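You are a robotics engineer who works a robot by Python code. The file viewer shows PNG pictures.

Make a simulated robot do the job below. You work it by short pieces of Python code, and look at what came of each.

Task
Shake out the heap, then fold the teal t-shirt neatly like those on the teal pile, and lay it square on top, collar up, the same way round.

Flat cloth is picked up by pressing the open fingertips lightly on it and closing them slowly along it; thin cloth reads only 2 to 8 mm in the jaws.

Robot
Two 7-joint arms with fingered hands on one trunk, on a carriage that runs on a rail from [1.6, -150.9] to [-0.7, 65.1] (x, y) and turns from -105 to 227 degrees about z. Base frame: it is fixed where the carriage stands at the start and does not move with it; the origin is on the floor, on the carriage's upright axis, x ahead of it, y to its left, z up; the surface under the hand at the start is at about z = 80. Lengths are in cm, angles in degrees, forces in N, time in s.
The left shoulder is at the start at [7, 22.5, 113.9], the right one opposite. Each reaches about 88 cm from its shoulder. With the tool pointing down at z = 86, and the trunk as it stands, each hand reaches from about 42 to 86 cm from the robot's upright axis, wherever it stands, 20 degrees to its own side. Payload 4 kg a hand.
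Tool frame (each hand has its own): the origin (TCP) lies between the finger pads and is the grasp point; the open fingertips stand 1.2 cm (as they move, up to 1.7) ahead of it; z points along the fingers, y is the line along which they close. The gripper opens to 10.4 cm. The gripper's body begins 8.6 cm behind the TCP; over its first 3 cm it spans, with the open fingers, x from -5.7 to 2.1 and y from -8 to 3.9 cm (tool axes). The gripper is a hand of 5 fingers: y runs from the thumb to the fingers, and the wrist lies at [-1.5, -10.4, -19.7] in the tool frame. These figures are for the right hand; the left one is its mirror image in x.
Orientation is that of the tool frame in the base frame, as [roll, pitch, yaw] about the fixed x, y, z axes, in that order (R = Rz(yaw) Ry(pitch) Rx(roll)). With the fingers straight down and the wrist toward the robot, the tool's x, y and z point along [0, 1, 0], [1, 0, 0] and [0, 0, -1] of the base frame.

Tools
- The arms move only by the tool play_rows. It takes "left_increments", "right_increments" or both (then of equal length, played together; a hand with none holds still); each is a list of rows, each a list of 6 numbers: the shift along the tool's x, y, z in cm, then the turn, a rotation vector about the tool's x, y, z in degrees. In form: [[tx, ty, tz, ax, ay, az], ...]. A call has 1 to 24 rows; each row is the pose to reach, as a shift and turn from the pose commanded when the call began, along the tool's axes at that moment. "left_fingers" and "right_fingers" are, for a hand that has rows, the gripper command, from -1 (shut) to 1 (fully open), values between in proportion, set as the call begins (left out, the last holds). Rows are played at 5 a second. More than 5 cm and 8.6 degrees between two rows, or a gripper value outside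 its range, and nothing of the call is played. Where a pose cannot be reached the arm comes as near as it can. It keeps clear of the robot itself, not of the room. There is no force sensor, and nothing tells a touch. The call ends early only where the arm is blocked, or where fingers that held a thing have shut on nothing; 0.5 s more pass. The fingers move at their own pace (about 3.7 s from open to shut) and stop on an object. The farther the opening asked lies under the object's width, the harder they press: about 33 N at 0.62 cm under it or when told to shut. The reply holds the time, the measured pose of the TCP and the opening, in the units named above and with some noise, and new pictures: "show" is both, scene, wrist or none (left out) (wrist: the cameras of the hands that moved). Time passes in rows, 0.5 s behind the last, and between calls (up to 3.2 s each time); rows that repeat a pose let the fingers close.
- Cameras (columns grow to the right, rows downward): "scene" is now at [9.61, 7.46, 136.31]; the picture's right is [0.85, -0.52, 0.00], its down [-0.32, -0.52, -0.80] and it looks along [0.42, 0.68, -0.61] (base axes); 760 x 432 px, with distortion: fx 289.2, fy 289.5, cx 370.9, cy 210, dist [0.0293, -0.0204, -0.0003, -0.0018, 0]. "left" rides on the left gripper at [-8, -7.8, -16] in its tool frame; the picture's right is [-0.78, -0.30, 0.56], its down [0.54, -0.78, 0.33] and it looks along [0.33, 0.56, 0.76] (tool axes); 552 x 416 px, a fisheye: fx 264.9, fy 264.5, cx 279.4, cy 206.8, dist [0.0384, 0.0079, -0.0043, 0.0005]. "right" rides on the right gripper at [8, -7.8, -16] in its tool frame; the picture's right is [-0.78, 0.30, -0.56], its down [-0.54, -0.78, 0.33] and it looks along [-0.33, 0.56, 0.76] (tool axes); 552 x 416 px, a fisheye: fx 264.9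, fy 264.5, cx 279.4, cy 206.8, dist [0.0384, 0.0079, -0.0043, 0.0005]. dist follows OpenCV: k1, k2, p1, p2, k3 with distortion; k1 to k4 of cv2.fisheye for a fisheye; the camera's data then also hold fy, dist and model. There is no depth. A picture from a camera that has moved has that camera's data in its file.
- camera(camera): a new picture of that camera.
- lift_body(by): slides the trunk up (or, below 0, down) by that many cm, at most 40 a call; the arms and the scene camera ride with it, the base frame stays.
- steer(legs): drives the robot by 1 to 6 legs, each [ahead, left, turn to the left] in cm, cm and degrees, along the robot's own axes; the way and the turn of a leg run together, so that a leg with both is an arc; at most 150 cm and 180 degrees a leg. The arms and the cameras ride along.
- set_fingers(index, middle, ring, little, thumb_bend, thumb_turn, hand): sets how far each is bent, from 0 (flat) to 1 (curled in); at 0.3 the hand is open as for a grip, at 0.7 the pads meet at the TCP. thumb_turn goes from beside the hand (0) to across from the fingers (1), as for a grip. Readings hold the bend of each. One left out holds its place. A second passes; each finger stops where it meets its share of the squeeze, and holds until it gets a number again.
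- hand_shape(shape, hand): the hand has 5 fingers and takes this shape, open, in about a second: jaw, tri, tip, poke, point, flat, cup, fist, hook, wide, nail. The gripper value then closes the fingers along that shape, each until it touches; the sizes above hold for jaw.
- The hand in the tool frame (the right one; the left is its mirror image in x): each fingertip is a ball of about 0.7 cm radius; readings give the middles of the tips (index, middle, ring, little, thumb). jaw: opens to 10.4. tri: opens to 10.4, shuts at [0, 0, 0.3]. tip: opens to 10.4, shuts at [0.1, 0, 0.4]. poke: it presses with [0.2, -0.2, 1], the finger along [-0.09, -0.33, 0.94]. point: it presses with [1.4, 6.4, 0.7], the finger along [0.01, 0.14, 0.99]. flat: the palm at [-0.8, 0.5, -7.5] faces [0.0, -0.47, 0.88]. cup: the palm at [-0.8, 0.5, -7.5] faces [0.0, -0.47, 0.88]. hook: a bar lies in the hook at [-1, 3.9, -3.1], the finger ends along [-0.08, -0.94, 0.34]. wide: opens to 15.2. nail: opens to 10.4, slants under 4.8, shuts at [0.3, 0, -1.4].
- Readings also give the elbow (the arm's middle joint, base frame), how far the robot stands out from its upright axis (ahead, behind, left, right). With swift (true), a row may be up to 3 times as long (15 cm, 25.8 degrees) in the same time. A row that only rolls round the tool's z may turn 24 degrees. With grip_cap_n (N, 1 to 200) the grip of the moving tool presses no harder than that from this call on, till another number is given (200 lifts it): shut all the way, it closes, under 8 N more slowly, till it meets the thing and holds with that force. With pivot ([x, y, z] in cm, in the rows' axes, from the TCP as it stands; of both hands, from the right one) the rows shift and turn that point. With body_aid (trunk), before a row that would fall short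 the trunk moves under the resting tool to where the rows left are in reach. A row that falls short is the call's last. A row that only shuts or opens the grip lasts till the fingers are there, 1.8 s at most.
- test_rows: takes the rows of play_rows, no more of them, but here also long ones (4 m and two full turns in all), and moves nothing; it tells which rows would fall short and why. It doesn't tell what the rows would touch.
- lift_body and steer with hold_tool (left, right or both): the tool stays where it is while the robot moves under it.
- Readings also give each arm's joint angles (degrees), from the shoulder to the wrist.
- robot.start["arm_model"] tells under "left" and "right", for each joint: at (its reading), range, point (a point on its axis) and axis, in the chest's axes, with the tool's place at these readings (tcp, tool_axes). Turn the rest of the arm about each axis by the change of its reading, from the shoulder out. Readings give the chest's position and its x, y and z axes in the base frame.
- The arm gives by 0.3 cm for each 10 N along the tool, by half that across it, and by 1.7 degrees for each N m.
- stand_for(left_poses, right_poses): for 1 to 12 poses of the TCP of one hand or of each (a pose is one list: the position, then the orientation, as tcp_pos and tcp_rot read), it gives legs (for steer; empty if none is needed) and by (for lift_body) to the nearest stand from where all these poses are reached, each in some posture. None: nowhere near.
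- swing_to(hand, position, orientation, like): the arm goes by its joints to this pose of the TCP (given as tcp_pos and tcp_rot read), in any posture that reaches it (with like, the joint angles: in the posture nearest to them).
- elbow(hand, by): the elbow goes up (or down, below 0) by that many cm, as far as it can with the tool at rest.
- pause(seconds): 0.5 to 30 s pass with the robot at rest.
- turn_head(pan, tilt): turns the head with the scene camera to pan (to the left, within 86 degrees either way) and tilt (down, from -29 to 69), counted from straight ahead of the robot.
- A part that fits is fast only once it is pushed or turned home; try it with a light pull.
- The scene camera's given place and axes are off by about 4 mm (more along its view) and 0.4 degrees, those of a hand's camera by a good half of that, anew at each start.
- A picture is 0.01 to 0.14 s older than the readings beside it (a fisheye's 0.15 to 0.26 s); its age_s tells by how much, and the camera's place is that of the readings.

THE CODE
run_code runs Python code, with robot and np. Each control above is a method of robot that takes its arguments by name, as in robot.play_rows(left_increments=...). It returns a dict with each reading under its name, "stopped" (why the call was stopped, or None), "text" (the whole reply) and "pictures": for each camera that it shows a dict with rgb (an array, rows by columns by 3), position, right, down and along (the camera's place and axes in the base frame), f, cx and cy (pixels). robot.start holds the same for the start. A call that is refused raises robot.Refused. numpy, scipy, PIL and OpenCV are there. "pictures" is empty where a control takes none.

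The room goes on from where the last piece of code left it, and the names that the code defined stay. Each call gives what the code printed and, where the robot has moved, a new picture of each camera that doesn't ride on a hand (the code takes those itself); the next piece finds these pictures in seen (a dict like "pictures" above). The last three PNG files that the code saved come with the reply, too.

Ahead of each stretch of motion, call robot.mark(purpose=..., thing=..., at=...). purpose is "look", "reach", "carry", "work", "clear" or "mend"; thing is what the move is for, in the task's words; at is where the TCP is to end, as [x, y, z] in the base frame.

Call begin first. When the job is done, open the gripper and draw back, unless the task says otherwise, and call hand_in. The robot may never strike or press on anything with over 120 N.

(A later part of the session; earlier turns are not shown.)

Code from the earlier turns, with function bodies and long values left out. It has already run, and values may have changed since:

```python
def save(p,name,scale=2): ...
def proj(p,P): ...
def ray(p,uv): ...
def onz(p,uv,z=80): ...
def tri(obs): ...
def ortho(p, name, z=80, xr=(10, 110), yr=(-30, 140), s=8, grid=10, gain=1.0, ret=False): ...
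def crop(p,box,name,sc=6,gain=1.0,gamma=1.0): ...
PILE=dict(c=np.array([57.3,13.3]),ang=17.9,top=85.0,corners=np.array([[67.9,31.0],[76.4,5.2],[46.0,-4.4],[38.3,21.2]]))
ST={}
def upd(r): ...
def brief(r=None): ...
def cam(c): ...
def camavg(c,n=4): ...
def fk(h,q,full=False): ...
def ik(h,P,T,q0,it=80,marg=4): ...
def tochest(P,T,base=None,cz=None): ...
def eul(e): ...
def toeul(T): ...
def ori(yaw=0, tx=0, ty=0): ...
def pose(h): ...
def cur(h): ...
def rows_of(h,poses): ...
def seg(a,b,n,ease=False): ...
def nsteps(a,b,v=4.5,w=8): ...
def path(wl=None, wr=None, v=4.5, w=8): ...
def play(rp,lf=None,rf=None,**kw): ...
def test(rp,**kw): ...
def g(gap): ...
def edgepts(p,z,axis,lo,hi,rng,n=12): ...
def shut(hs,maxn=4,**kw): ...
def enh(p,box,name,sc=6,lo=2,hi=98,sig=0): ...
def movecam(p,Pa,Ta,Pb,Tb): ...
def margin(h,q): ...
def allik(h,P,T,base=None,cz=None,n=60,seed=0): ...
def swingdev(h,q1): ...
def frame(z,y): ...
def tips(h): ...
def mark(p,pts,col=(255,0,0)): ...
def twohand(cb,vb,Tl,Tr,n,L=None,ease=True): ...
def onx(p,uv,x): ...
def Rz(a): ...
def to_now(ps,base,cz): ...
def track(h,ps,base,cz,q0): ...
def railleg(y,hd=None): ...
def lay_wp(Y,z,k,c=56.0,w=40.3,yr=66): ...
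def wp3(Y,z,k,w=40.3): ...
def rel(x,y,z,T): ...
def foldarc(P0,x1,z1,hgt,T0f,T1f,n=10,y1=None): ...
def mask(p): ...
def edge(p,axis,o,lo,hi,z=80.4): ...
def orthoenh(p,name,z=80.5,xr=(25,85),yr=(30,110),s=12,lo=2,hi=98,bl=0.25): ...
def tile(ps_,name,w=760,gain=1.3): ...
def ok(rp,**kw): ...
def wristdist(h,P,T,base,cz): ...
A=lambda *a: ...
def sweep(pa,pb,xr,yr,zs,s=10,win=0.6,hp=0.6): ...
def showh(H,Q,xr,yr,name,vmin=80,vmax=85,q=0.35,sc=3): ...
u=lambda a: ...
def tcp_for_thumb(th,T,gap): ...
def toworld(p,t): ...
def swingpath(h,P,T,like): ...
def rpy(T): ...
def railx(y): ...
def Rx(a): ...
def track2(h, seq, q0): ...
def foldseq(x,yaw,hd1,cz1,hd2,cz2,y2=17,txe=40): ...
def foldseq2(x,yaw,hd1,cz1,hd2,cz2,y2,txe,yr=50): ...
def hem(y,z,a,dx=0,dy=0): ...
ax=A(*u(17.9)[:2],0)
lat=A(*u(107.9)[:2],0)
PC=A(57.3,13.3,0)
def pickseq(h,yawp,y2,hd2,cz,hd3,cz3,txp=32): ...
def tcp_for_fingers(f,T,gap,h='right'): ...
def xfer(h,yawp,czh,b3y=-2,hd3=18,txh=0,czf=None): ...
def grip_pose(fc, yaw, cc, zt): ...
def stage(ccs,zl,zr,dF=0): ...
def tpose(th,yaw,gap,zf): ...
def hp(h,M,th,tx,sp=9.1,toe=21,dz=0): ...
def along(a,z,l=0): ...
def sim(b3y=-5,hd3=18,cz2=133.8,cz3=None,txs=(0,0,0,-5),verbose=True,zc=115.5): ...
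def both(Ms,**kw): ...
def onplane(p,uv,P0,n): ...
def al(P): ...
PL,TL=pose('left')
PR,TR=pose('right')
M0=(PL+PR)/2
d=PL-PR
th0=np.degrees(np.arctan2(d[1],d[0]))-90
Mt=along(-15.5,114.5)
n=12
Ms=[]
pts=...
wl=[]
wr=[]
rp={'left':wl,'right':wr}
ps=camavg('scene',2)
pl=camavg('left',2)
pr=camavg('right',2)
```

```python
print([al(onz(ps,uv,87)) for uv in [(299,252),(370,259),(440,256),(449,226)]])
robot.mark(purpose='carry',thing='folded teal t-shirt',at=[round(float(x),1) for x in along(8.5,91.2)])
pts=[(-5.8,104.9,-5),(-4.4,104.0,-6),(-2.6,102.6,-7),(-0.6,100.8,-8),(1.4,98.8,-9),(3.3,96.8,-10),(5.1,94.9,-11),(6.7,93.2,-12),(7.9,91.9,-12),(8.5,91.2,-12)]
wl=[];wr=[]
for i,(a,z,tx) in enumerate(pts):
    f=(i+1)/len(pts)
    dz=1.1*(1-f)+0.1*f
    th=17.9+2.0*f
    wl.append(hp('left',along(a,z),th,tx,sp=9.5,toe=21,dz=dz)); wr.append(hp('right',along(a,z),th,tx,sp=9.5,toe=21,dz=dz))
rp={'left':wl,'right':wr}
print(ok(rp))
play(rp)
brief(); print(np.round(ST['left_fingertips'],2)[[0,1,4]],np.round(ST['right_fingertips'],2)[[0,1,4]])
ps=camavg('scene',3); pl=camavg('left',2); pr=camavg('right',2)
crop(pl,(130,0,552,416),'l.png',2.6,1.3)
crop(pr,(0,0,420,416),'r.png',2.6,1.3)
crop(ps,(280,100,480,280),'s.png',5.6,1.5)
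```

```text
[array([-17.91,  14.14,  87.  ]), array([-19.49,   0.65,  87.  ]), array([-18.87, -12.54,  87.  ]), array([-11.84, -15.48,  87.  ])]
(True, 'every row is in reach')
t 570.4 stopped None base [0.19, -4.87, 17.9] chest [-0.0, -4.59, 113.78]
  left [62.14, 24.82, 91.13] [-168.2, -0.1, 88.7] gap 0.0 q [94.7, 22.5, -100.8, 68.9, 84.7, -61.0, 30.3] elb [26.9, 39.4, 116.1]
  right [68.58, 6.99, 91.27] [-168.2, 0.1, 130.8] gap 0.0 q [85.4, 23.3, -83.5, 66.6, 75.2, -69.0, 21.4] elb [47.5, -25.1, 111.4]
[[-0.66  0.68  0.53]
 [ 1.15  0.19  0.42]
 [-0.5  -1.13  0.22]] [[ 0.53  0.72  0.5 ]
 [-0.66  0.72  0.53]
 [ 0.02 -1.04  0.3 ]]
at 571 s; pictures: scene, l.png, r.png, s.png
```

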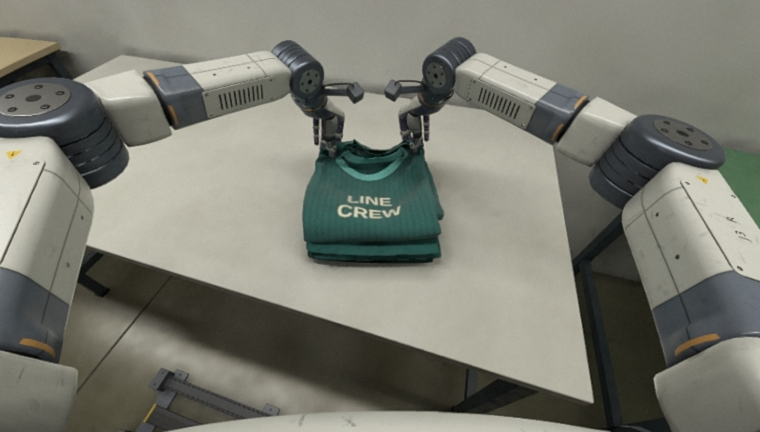

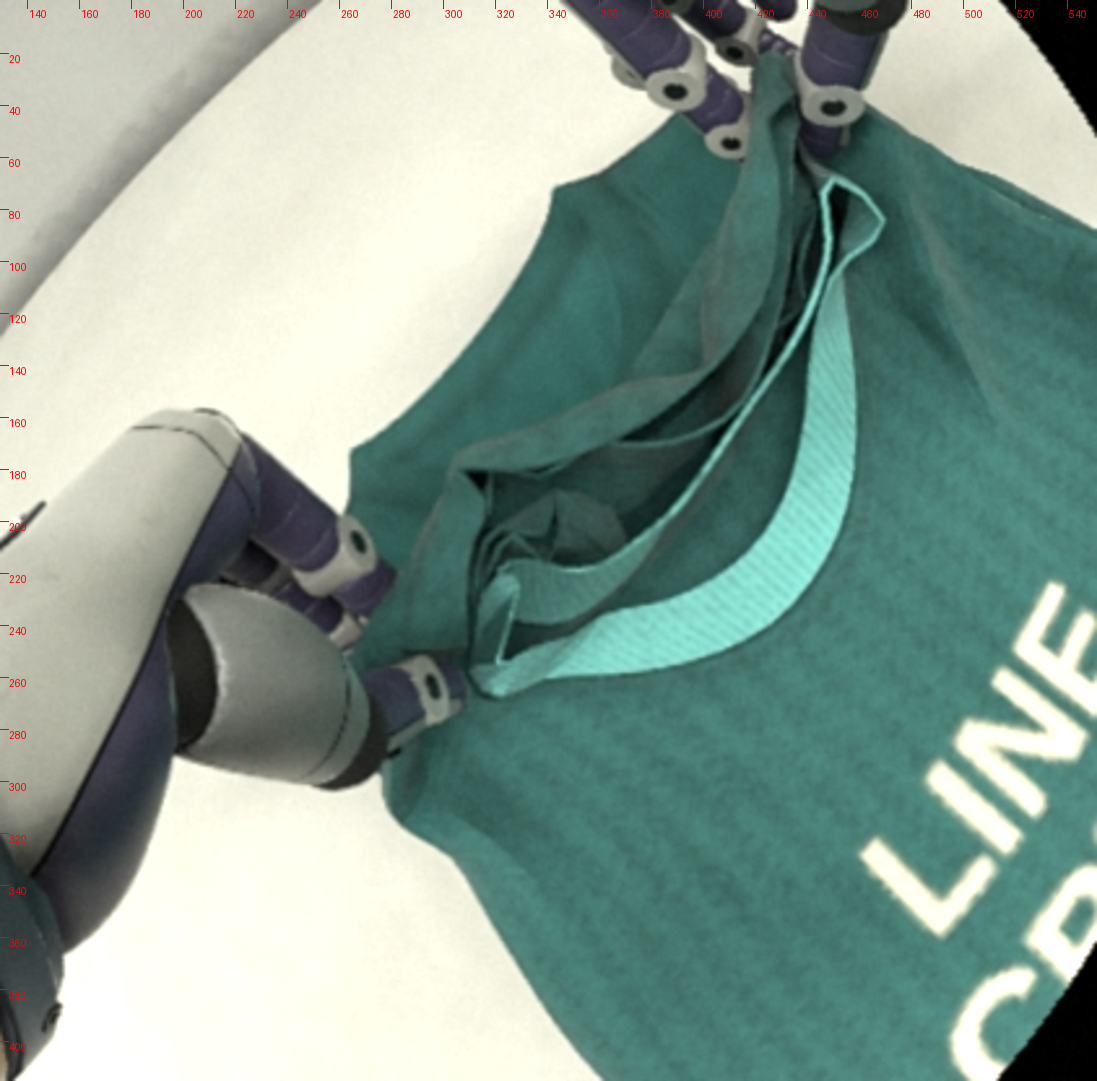

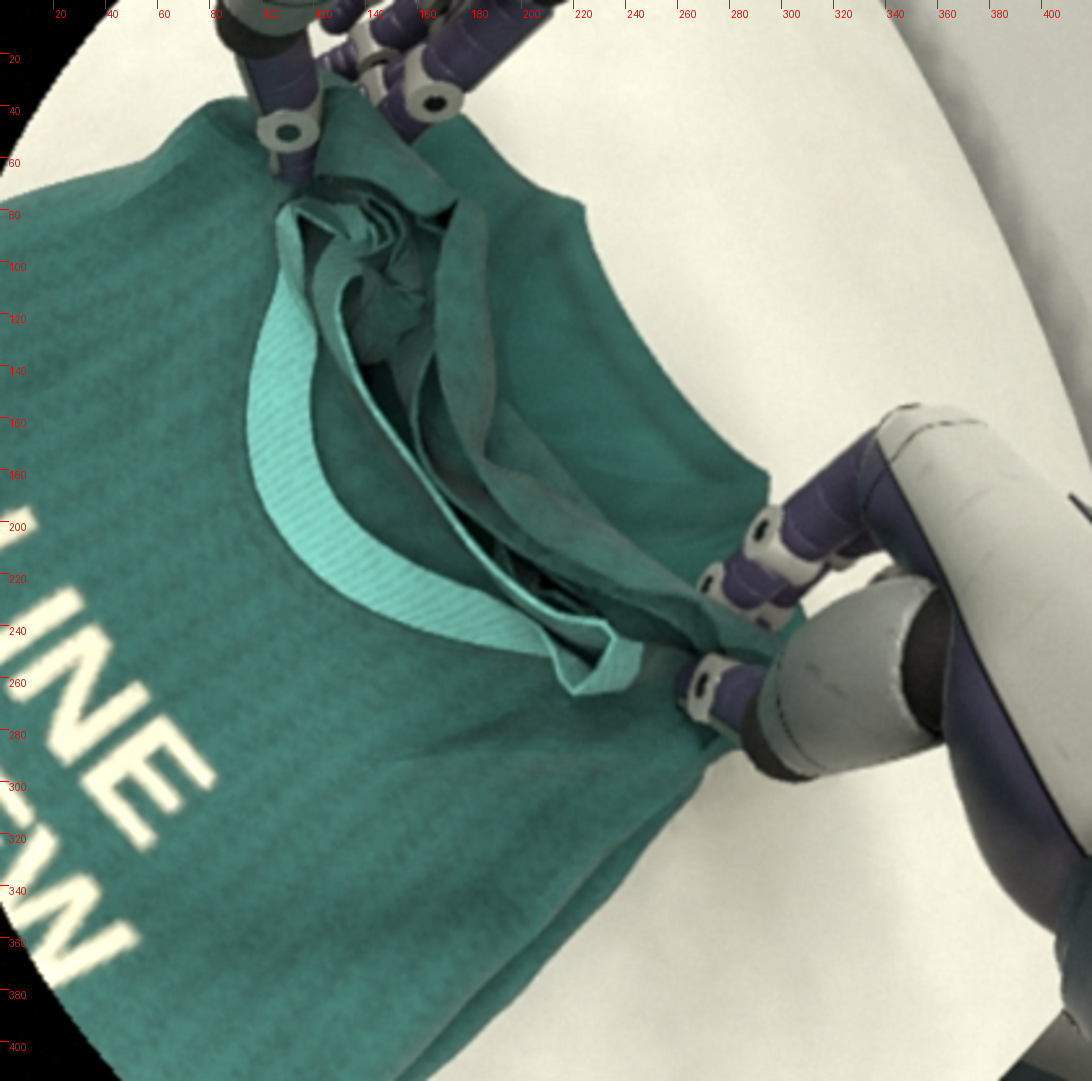

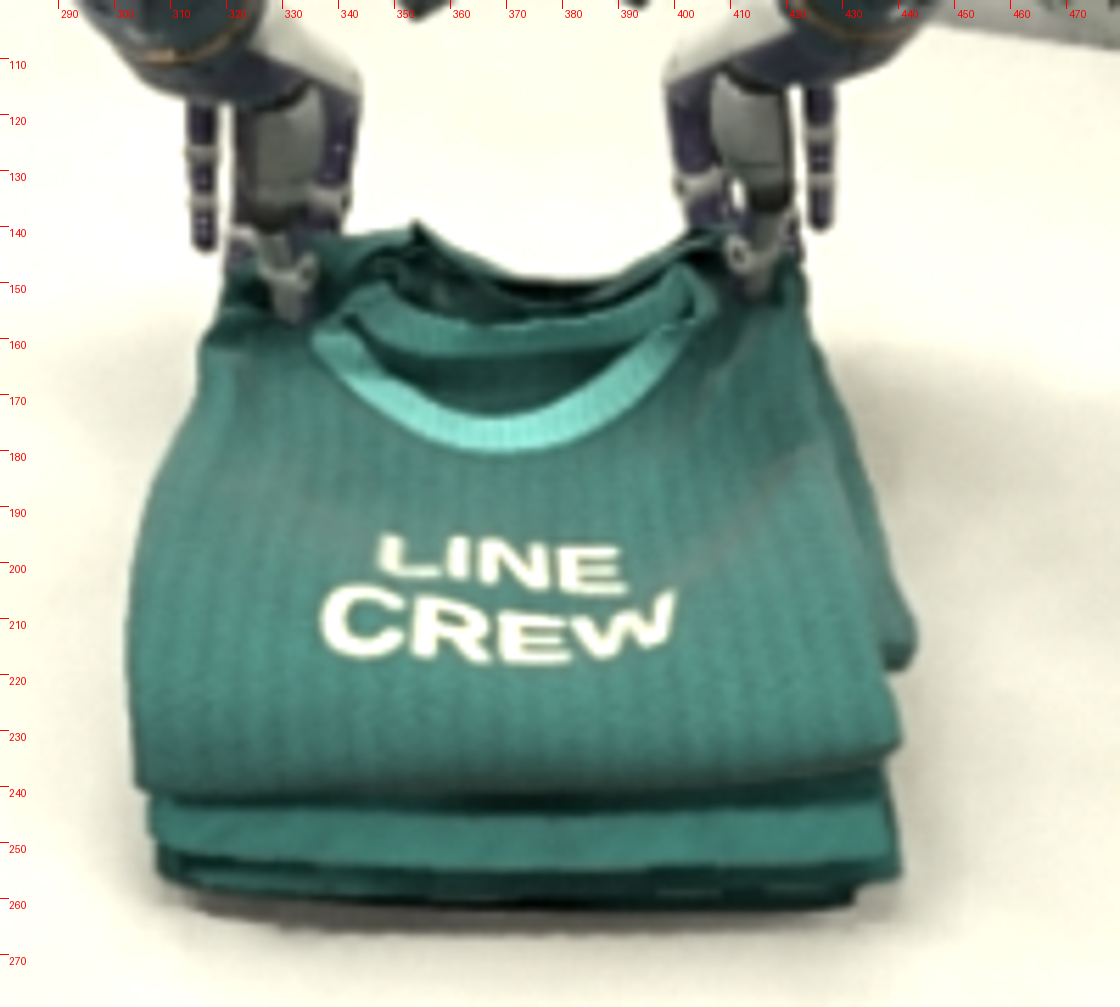

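```python
ps=camavg('scene',8)
crop(ps,(405,170,465,270),'s.png',11,1.6)
crop(ps,(290,170,350,270),'l.png',11,1.6)
for z in [85.5,86.5,87.5]:
    print(z,[al(onz(ps,uv,z)).tolist() for uv in [(304,239),(330,241),(370,240.5),(410,238),(440,232),(443,214),(440,219),(302,215),(306,185),(432,175)]])
def orthoP(p,name,z,ar=(-22,24),lr=(-22,22),s=20,gain=1.3,outline=True):
    from PIL import Image, ImageDraw
    import cv2
    aa=np.arange(ar[1],ar[0],-1/s); ll=np.arange(lr[1],lr[0],-1/s)
    Aa,Ll=np.meshgrid(aa,ll,indexing='ij')
    Pw=PC[None,None,:]+Aa[...,None]*ax+Ll[...,None]*lat; Pw[...,2]=z
    uv=np.array(proj(p,Pw.reshape(-1,3))).reshape(len(aa),len(ll),2).astype(np.float32)
    im=cv2.remap(np.asarray(p['rgb']).astype(np.float32),uv[...,0],uv[...,1],cv2.INTER_CUBIC)
    I=Image.fromarray(np.clip(im*gain,0,255).astype(np.uint8)); D=ImageDraw.Draw(I)
    f=lambda a,l:((lr[1]-l)*s,(ar[1]-a)*s)
    for a in range(-20,25,5): D.text(f(a,lr[1]),str(a),fill=(255,0,0)); D.line([f(a,lr[1]),f(a,lr[1]-1)],fill=(255,0,0))
    for l in range(-20,21,5): D.text(f(ar[1],l),str(l),fill=(0,0,255)); D.line([f(ar[1],l),f(ar[1]-1,l)],fill=(0,0,255))
    if outline:
        c=[al(np.r_[q,85])[:2] for q in PILE['corners']]
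        D.line([f(*q) for q in c+[c[0]]],fill=(255,0,0))
    I.save(name)
orthoP(ps,'r.png',87)
```

```text
85.5 [[-13.94, 14.04, 85.5], [-14.44, 8.74, 85.5], [-14.35, 0.66, 85.5], [-13.76, -7.5, 85.5], [-12.27, -13.84, 85.5], [-7.48, -15.24, 85.5], [-8.86, -14.37, 85.5], [-7.68, 15.39, 85.5], [1.45, 15.81, 85.5], [4.83, -14.54, 85.5]]
86.5 [[-14.62, 13.76, 86.5], [-15.11, 8.57, 86.5], [-15.02, 0.66, 86.5], [-14.44, -7.33, 86.5], [-12.99, -13.54, 86.5], [-8.29, -14.92, 86.5], [-9.64, -14.07, 86.5], [-8.49, 15.08, 86.5], [0.45, 15.5, 86.5], [3.76, -14.23, 86.5]]
87.5 [[-15.3, 13.49, 87.5], [-15.78, 8.4, 87.5], [-15.69, 0.65, 87.5], [-15.13, -7.17, 87.5], [-13.7, -13.25, 87.5], [-9.1, -14.59, 87.5], [-10.43, -13.76, 87.5], [-9.3, 14.78, 87.5], [-0.55, 15.18, 87.5], [2.7, -13.92, 87.5]]
at 571 s; pictures: s.png, l.png, r.png
```

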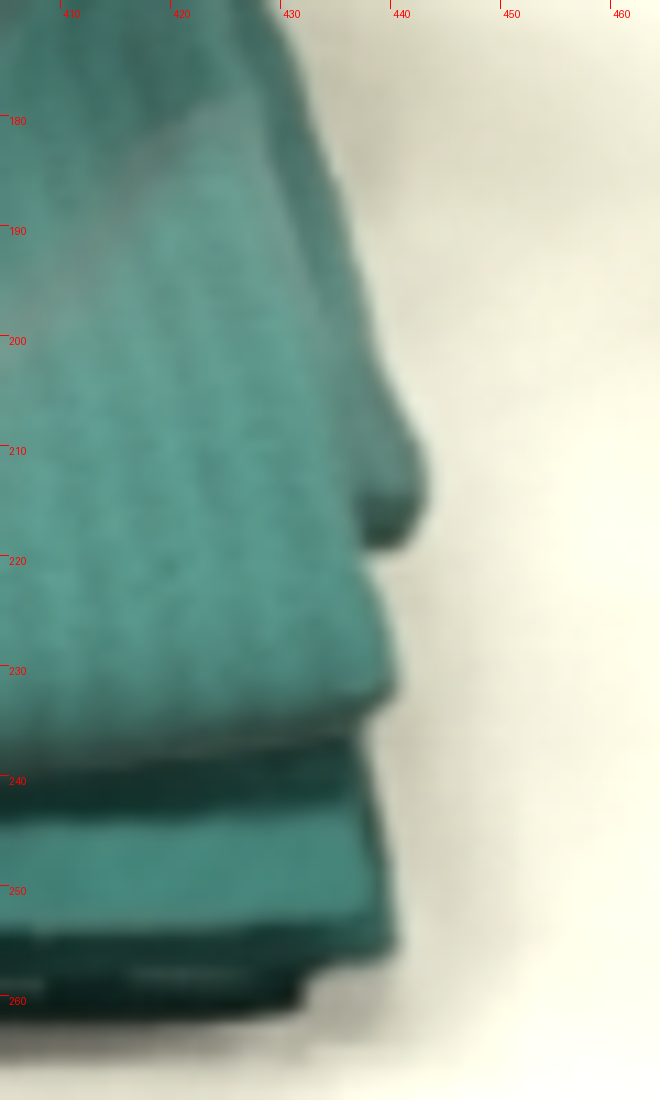

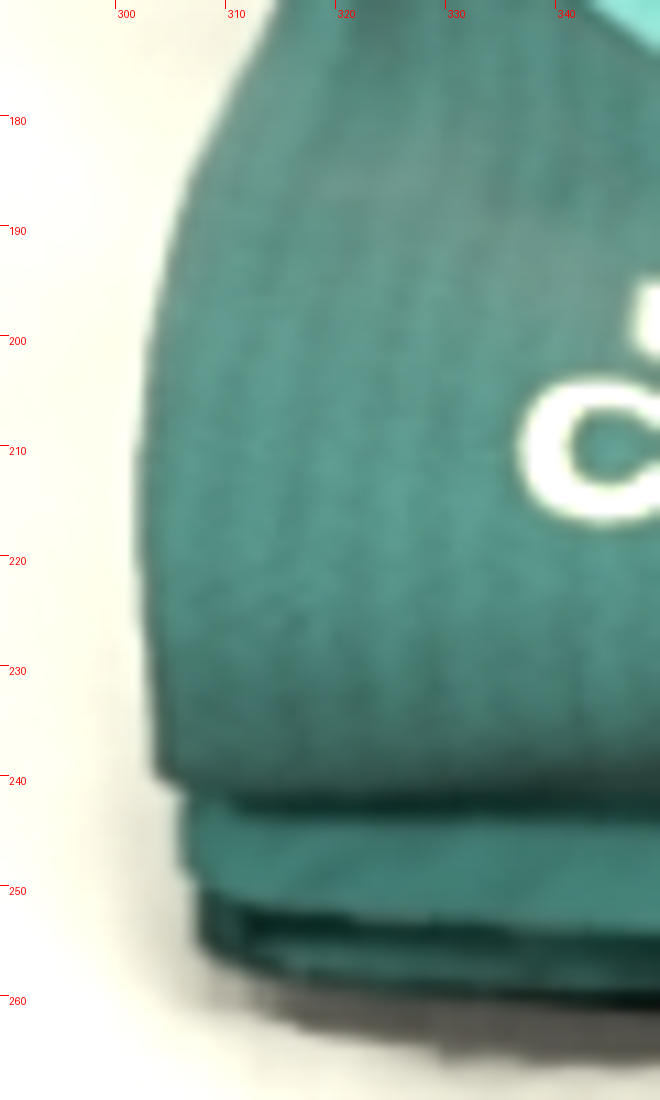

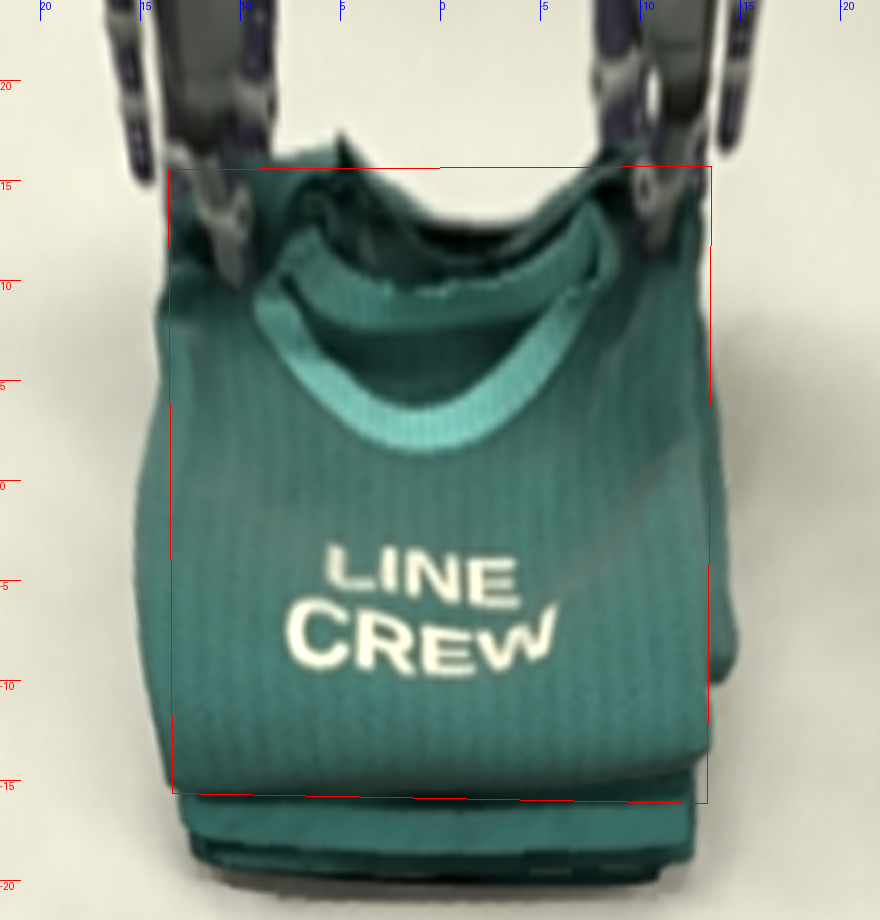

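```python
robot.mark(purpose='carry',thing='folded teal t-shirt',at=[round(float(x),1) for x in along(9.4,88.5)])
pts=[(8.8,90.6,-12),(9.1,89.6,-12),(9.3,88.9,-12),(9.4,88.5,-12)]
wl=[hp('left',along(a,z),19.4,tx,sp=9.6,toe=21) for a,z,tx in pts]; wr=[hp('right',along(a,z),19.4,tx,sp=9.6,toe=21) for a,z,tx in pts]
rp={'left':wl,'right':wr}; print(ok(rp)); play(rp)
robot.mark(purpose='clear',thing='folded teal t-shirt',at=[round(float(x),1) for x in along(13,88.9)])
n=12
pts=[(9.4+3.6*(i/n),88.5+0.4*(i/n),-12+4*i/n) for i in range(1,n+1)]
wl=[hp('left',along(a,z),19.4,tx,sp=9.6,toe=21) for a,z,tx in pts]; wr=[hp('right',along(a,z),19.4,tx,sp=9.6,toe=21) for a,z,tx in pts]
rp={'left':wl,'right':wr}; print(ok(rp)); play(rp,lf=g(7),rf=g(7))
brief(); print([al(x).tolist() for x in tips('left')]); print([al(x).tolist() for x in tips('right')])
ps=camavg('scene',3); pl=camavg('left',2); pr=camavg('right',2)
crop(pl,(130,0,552,416),'l.png',2.6,1.3)
crop(pr,(0,0,420,416),'r.png',2.6,1.3)
crop(ps,(280,100,480,280),'s.png',5.6,1.5)
```

```text
(True, 'every row is in reach')
(True, 'every row is in reach')
t 575.6 stopped None base [0.19, -4.87, 17.9] chest [0.01, -4.6, 113.84]
  left [66.47, 26.32, 88.91] [-171.7, -0.1, 88.3] gap 6.92 q [91.4, 17.6, -101.1, 56.4, 86.2, -54.9, 22.6] elb [28.6, 37.1, 114.2]
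  right [72.89, 8.33, 88.84] [-172.0, 0.0, 130.4] gap 6.79 q [83.0, 18.3, -82.9, 54.3, 74.6, -61.8, 14.8] elb [47.4, -22.2, 110.1]
[[16.44, 7.64, 87.86], [16.99, 9.22, 87.92], [17.7, 10.66, 88.31], [18.44, 12.01, 89.57], [8.72, 11.08, 89.26]]
[[16.87, -7.31, 87.87], [17.43, -8.97, 87.87], [18.27, -10.48, 88.18], [19.16, -11.74, 89.56], [9.31, -11.19, 89.15]]
at 576 s; pictures: scene, l.png, r.png, s.png
```

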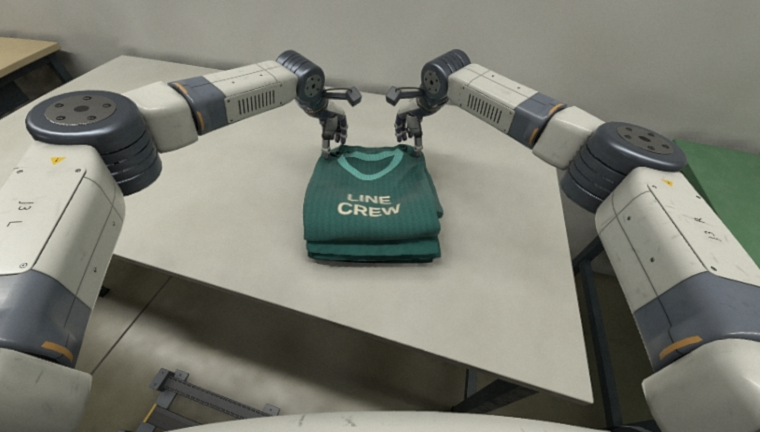

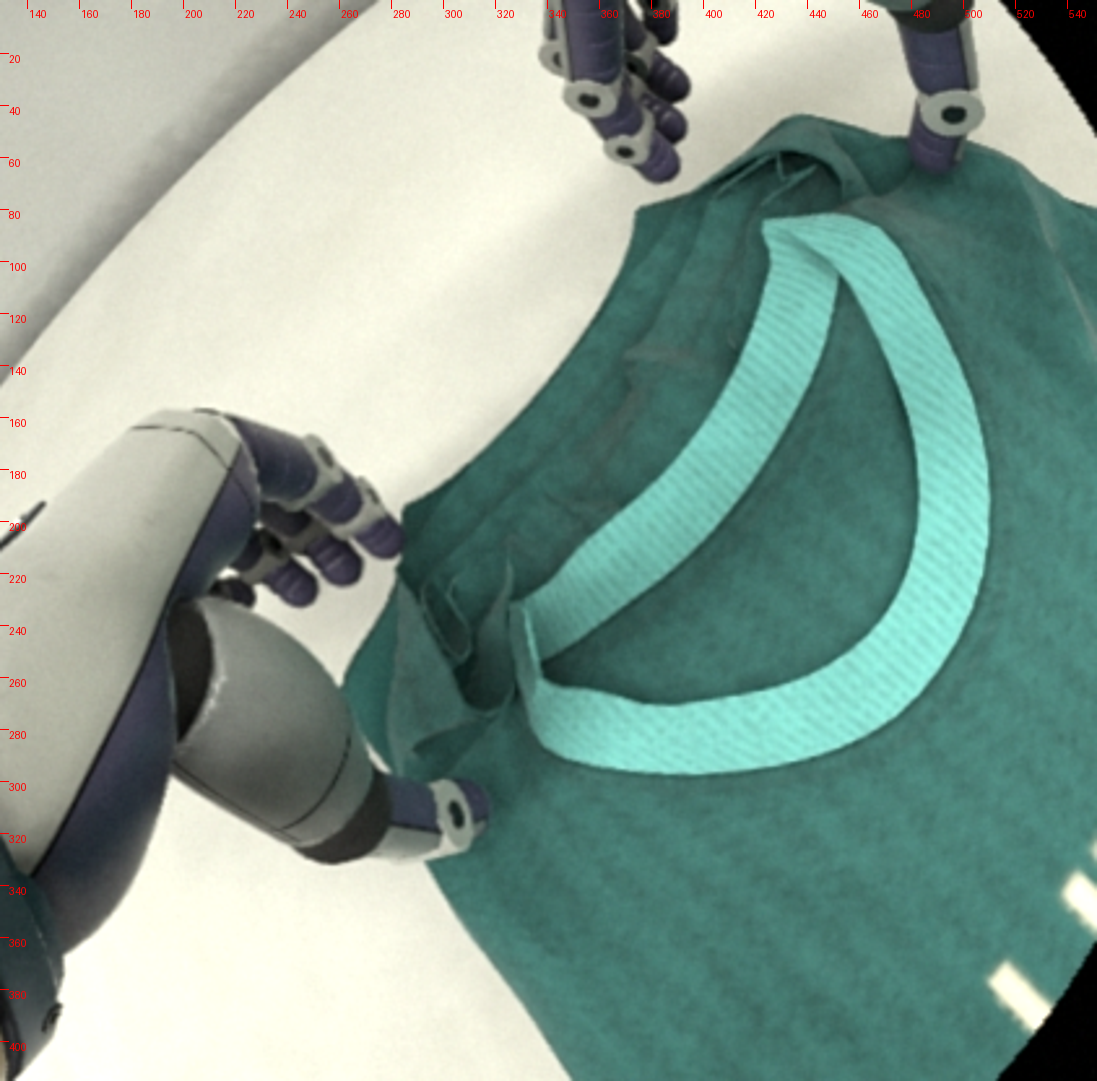

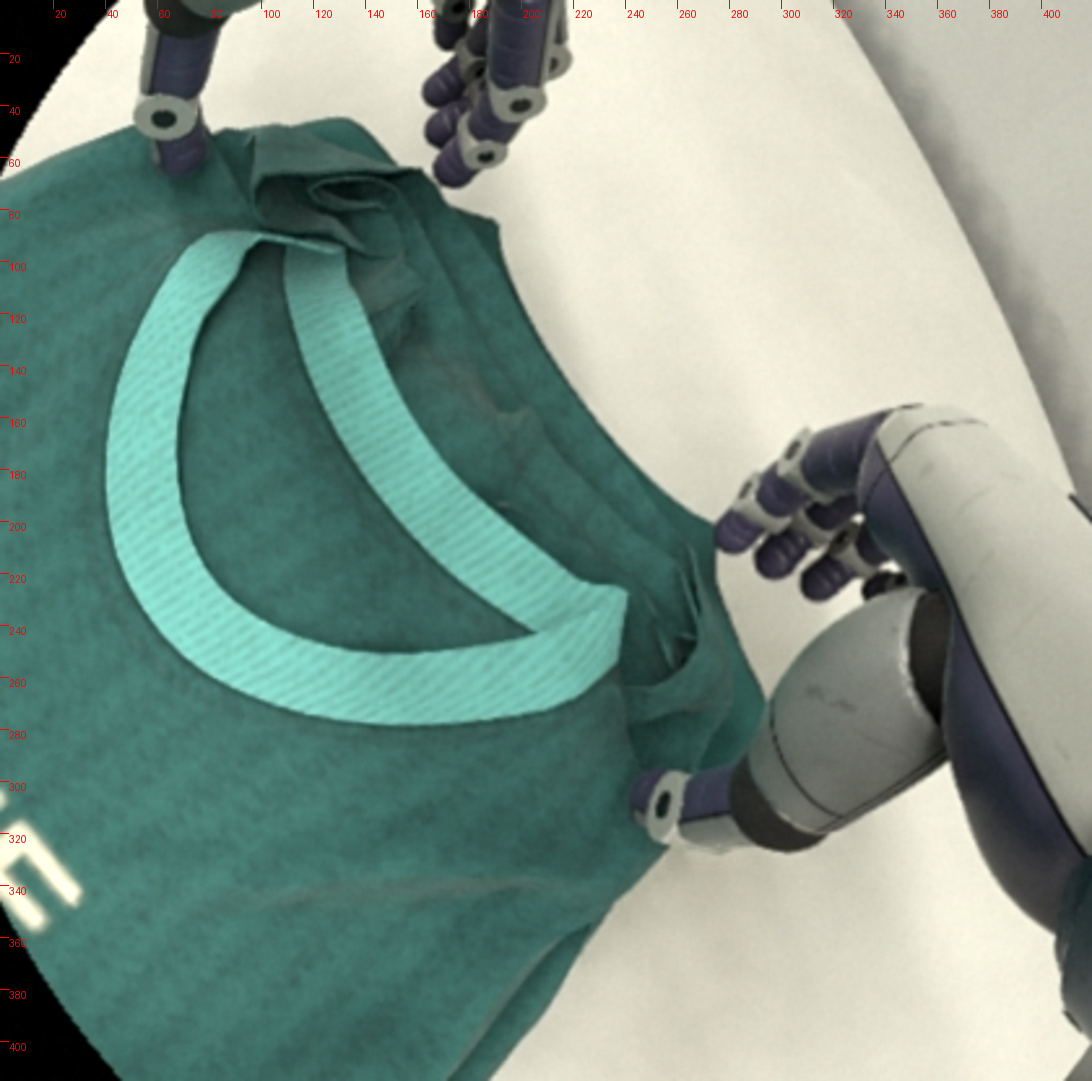

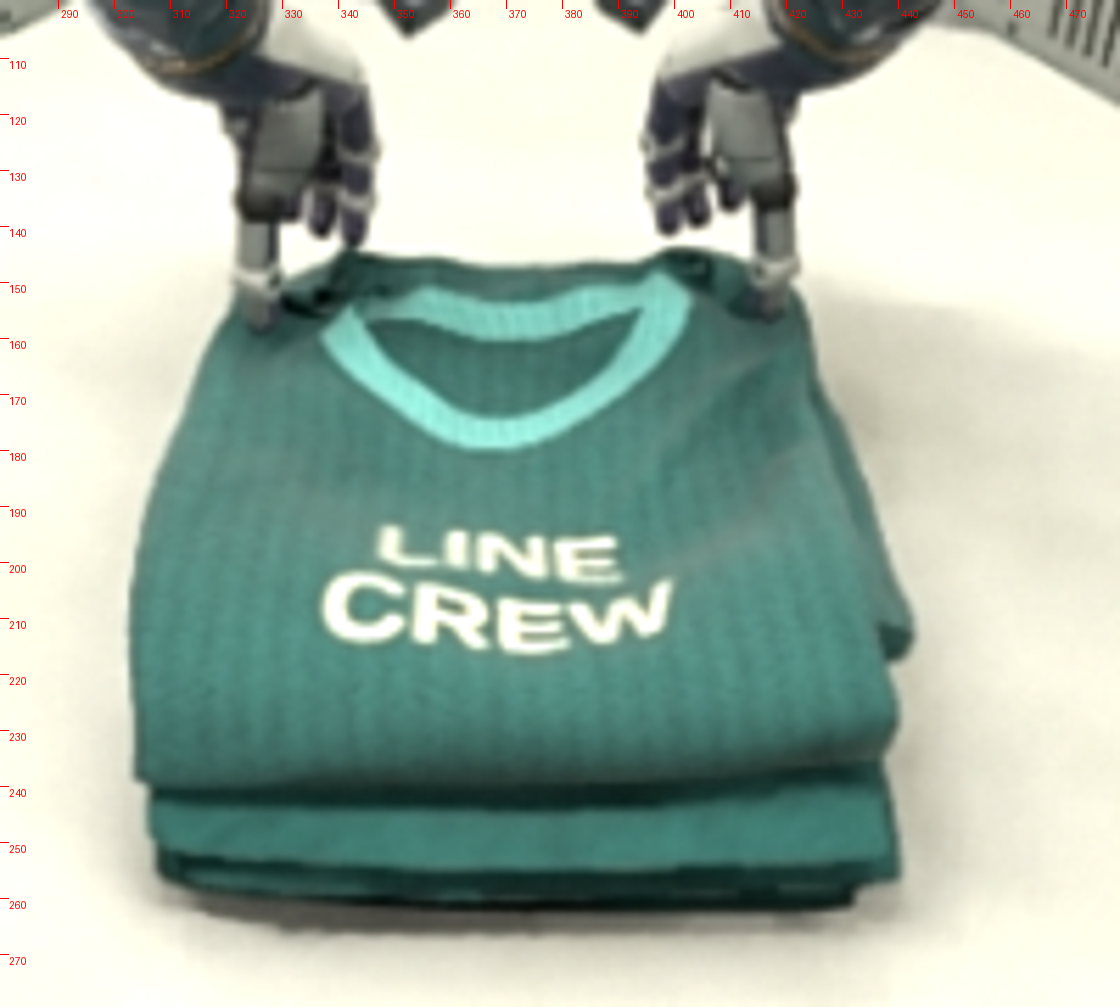

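```python
pl=camavg('left',5); pr=camavg('right',5)
crop(pr,(50,30,210,150),'r.png',7,1.9)
crop(pl,(360,30,530,150),'l.png',7,1.9)
import cv2
from PIL import Image
def heightmap(pa,pb,ar,lr,zs,s=8,win=13):
    aa=np.arange(ar[1],ar[0],-1/s); ll=np.arange(lr[1],lr[0],-1/s)
    Aa,Ll=np.meshgrid(aa,ll,indexing='ij')
    def warp(p,z):
        Pw=PC[None,None,:]+Aa[...,None]*ax+Ll[...,None]*lat; Pw[...,2]=z
        uv=np.array(proj(p,Pw.reshape(-1,3))).reshape(len(aa),len(ll),2).astype(np.float32)
        gimg=np.asarray(p['rgb']).astype(np.float32).mean(2)
        im=cv2.remap(gimg,uv[...,0],uv[...,1],cv2.INTER_LINEAR,borderValue=0)
        im=np.log(im+5); return im-cv2.GaussianBlur(im,(0,0),5)
    S=[]
    for z in zs:
        a=warp(pa,z); b=warp(pb,z); k=lambda x: cv2.GaussianBlur(x,(0,0),win/3)
        S.append(k(a*b)/np.sqrt(k(a*a)*k(b*b)+1e-9))
    S=np.array(S); return zs[S.argmax(0)],S.max(0),aa,ll
Hh,Qq,aa,ll=heightmap(pl,pr,(-8,20),(-16,16),np.arange(84,92,0.1),win=17)
print('     ',' '.join(f'{l:5.0f}' for l in range(14,-15,-2)))
for a in range(18,-7,-1):
    i=np.argmin(abs(aa-a)); print(f'{a:4d} ',' '.join((f'{Hh[i,np.argmin(abs(ll-l))]:5.1f}' if Qq[i,np.argmin(abs(ll-l))]>0.55 else '    .') for l in range(14,-15,-2)))
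orthoP(pl,'a.png',86.8,ar=(-6,22),lr=(-17,17),s=20,gain=1.6); orthoP(pr,'b.png',86.8,ar=(-6,22),lr=(-17,17),s=20,gain=1.6)
a=Image.open('a.png');b=Image.open('b.png');I=Image.new('RGB',(a.width*2,a.height));I.paste(a,(0,0));I.paste(b,(a.width,0));I.save('s.png')
crop(pr,(50,30,210,150),'r.png',7,1.9)
crop(pl,(360,30,530,150),'l.png',7,1.9)
```

```text
14    12    10     8     6     4     2     0    -2    -4    -6    -8   -10   -12   -14
  18   90.6     .     .     .  84.8  84.4  84.0  86.2  87.0  86.5  85.6     .     .  84.0     .
  17      .  84.7  88.5     .  84.8  84.4  84.0  84.0  88.0  86.8  85.8  85.1  84.2  84.0     .
  16      .  85.9  88.5  88.4  85.2  84.8  84.5  84.9  88.2  86.9  86.2     .  89.3     .     .
  15      .  86.3  88.2  88.5  86.2  86.0  86.0  86.8  88.2  87.3     .     .     .     .     .
  14      .     .  88.1  88.5     .     .  87.0  88.6  88.9  88.2     .     .     .     .     .
  13      .     .  88.4  88.8     .     .  87.6  89.3  89.6  89.5     .     .     .     .     .
  12      .     .     .  89.0  85.1  87.3  88.0  86.1  90.6  90.2  89.5  90.0     .     .     .
  11      .     .     .  89.4  87.1  87.7  87.7  84.6  91.2  90.6  89.6     .     .     .     .
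  10      .     .     .  89.4  87.3  87.7  87.3  87.3  91.3  90.7  90.0  89.9     .     .     .
   9      .     .     .  89.0  89.1  87.7  84.8  91.1  91.4  90.7  90.1  90.0     .     .     .
   8      .     .     .  88.7  88.9  87.7  84.8     .  91.8  89.7  89.9  90.0  88.9     .     .
   7   88.8     .  88.4  88.5  88.7  88.2  87.8     .  89.4  89.5  89.7  89.8     .  89.6     .
   6   88.7  88.9  88.5  88.4  88.4  88.0  87.4  90.1  89.4  89.4  89.7  89.6     .     .     .
   5      .     .     .  88.3  88.2  87.8  86.6     .  89.4  89.7  89.7     .     .     .     .
   4      .     .     .     .  88.1  87.5  86.3     .  89.8  89.8     .     .     .     .     .
   3      .     .     .     .  87.8  87.3  85.6     .  90.0     .     .     .     .     .     .
   2      .     .     .     .     .  86.8  84.7     .     .     .     .     .     .     .     .
   1      .     .     .     .     .     .  84.7     .     .     .     .     .     .     .     .
   0      .     .     .     .     .     .     .     .     .     .     .     .     .     .     .
  -1      .     .     .     .     .     .     .     .     .     .     .     .     .     .     .
  -2      .     .     .     .     .     .     .     .     .     .     .     .     .     .     .
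  -3      .     .     .     .     .     .     .     .     .     .     .     .     .     .     .
  -4      .     .     .     .     .     .     .     .     .     .     .     .     .     .     .
  -5      .     .     .     .     .     .     .     .     .     .     .     .     .     .     .
  -6      .     .     .     .     .     .     .     .     .     .     .     .     .     .     .
at 576 s; pictures: s.png, r.png, l.png
```

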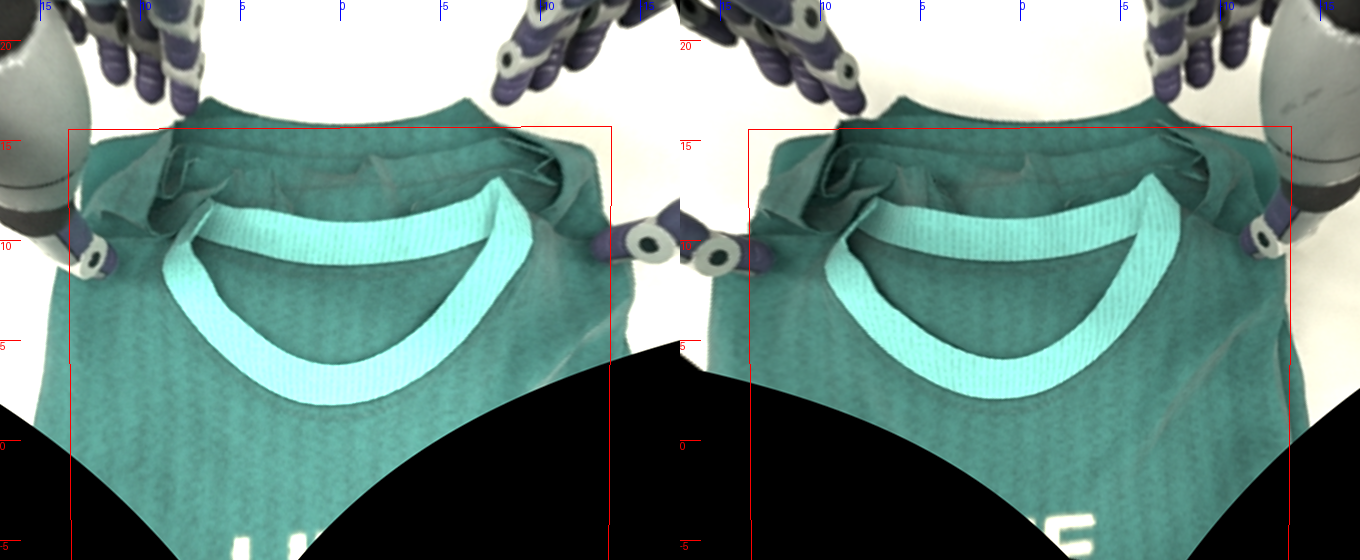

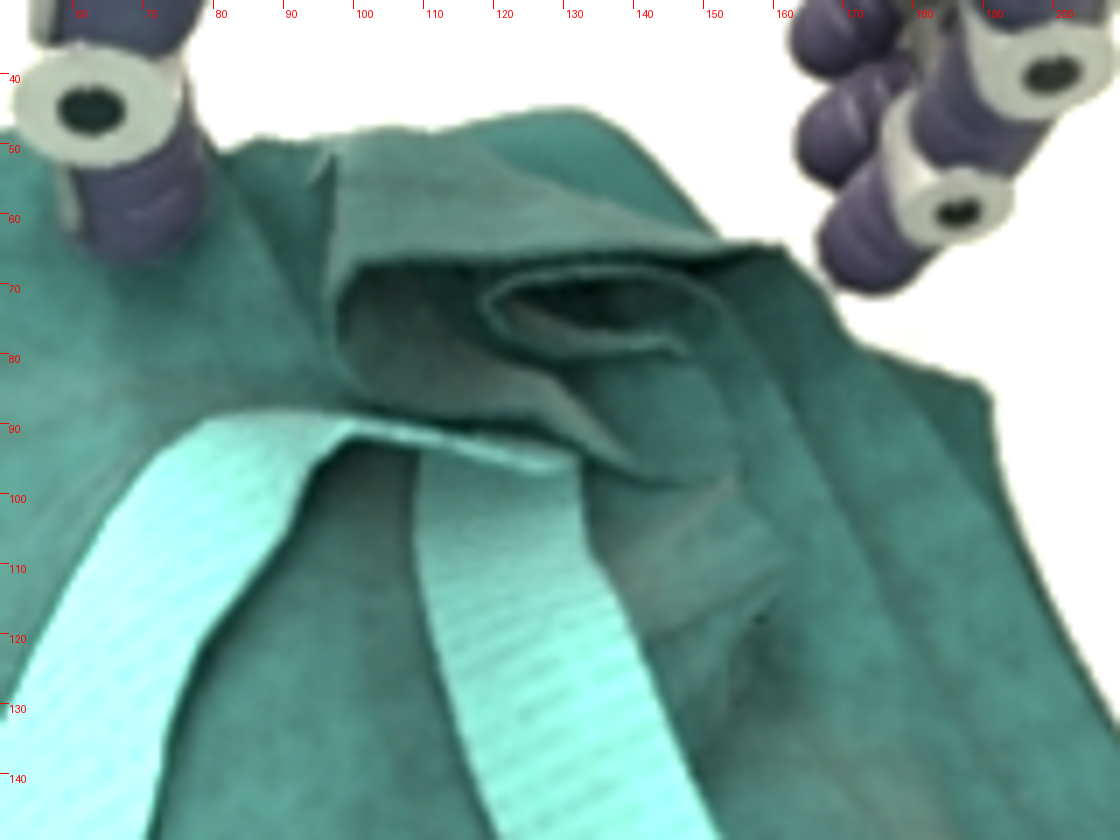

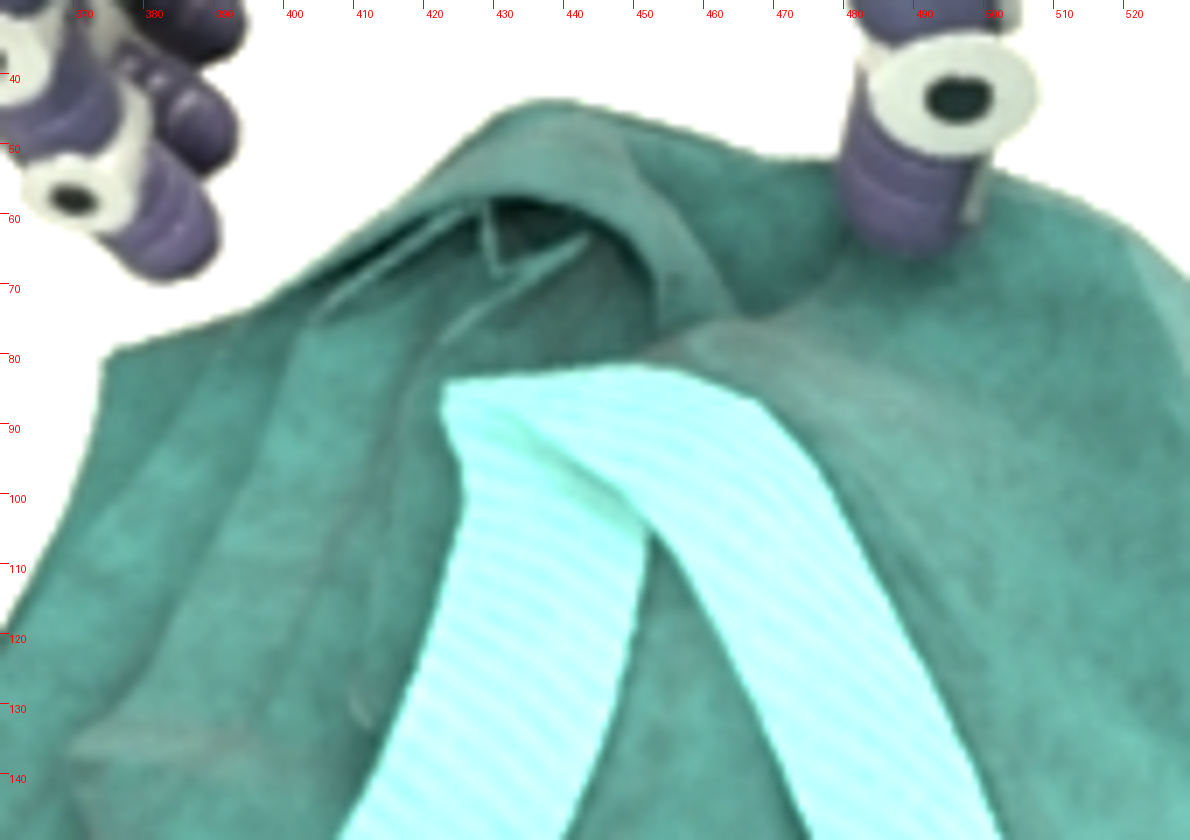

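```python
ps=camavg('scene',6)
def T2(a,b): 
    r=tri([a,b]); return al(r[0]).tolist(), float(np.round(r[1].max(),2))
print('R collar tip',T2((pl,(423,84)),(pr,(240.5,227))))
print('L collar tip',T2((pl,(331,230)),(pr,(131.5,95))))
print('L hem corner',T2((pl,(283,218)),(pr,(160,65))))
print('pile L collar tip',T2((pl,(285.5,195)),(pr,(190,85))),'R',T2((pl,(374.5,80)),(pr,(275,202))))
crop(pl,(470,300,552,416),'l.png',8,1.3); crop(pr,(0,270,82,386),'r.png',8,1.3); crop(ps,(325,180,410,230),'s.png',13,1.2)
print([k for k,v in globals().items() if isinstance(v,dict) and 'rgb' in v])
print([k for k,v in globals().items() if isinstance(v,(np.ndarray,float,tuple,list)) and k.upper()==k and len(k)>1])
```

```text
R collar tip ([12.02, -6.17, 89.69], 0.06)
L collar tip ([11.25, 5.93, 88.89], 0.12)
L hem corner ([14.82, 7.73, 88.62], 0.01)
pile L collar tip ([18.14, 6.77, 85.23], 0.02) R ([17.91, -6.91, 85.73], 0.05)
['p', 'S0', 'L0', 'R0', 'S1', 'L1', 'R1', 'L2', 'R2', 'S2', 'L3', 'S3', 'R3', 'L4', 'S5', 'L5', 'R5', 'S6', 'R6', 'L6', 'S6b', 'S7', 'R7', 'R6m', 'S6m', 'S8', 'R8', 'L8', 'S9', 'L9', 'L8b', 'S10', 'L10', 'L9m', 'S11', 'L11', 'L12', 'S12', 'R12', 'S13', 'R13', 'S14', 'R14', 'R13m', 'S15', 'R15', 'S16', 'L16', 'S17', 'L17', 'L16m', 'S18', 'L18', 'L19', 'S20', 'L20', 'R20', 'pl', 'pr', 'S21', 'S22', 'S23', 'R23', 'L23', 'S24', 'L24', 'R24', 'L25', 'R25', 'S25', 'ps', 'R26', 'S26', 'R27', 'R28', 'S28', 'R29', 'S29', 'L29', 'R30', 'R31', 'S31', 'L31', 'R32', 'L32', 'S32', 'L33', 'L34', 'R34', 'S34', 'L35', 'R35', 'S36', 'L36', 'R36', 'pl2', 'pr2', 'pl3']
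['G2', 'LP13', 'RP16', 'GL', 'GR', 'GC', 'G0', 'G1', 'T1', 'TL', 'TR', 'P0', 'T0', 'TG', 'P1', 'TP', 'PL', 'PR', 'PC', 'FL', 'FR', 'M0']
at 576 s; pictures: l.png, r.png, s.png
```

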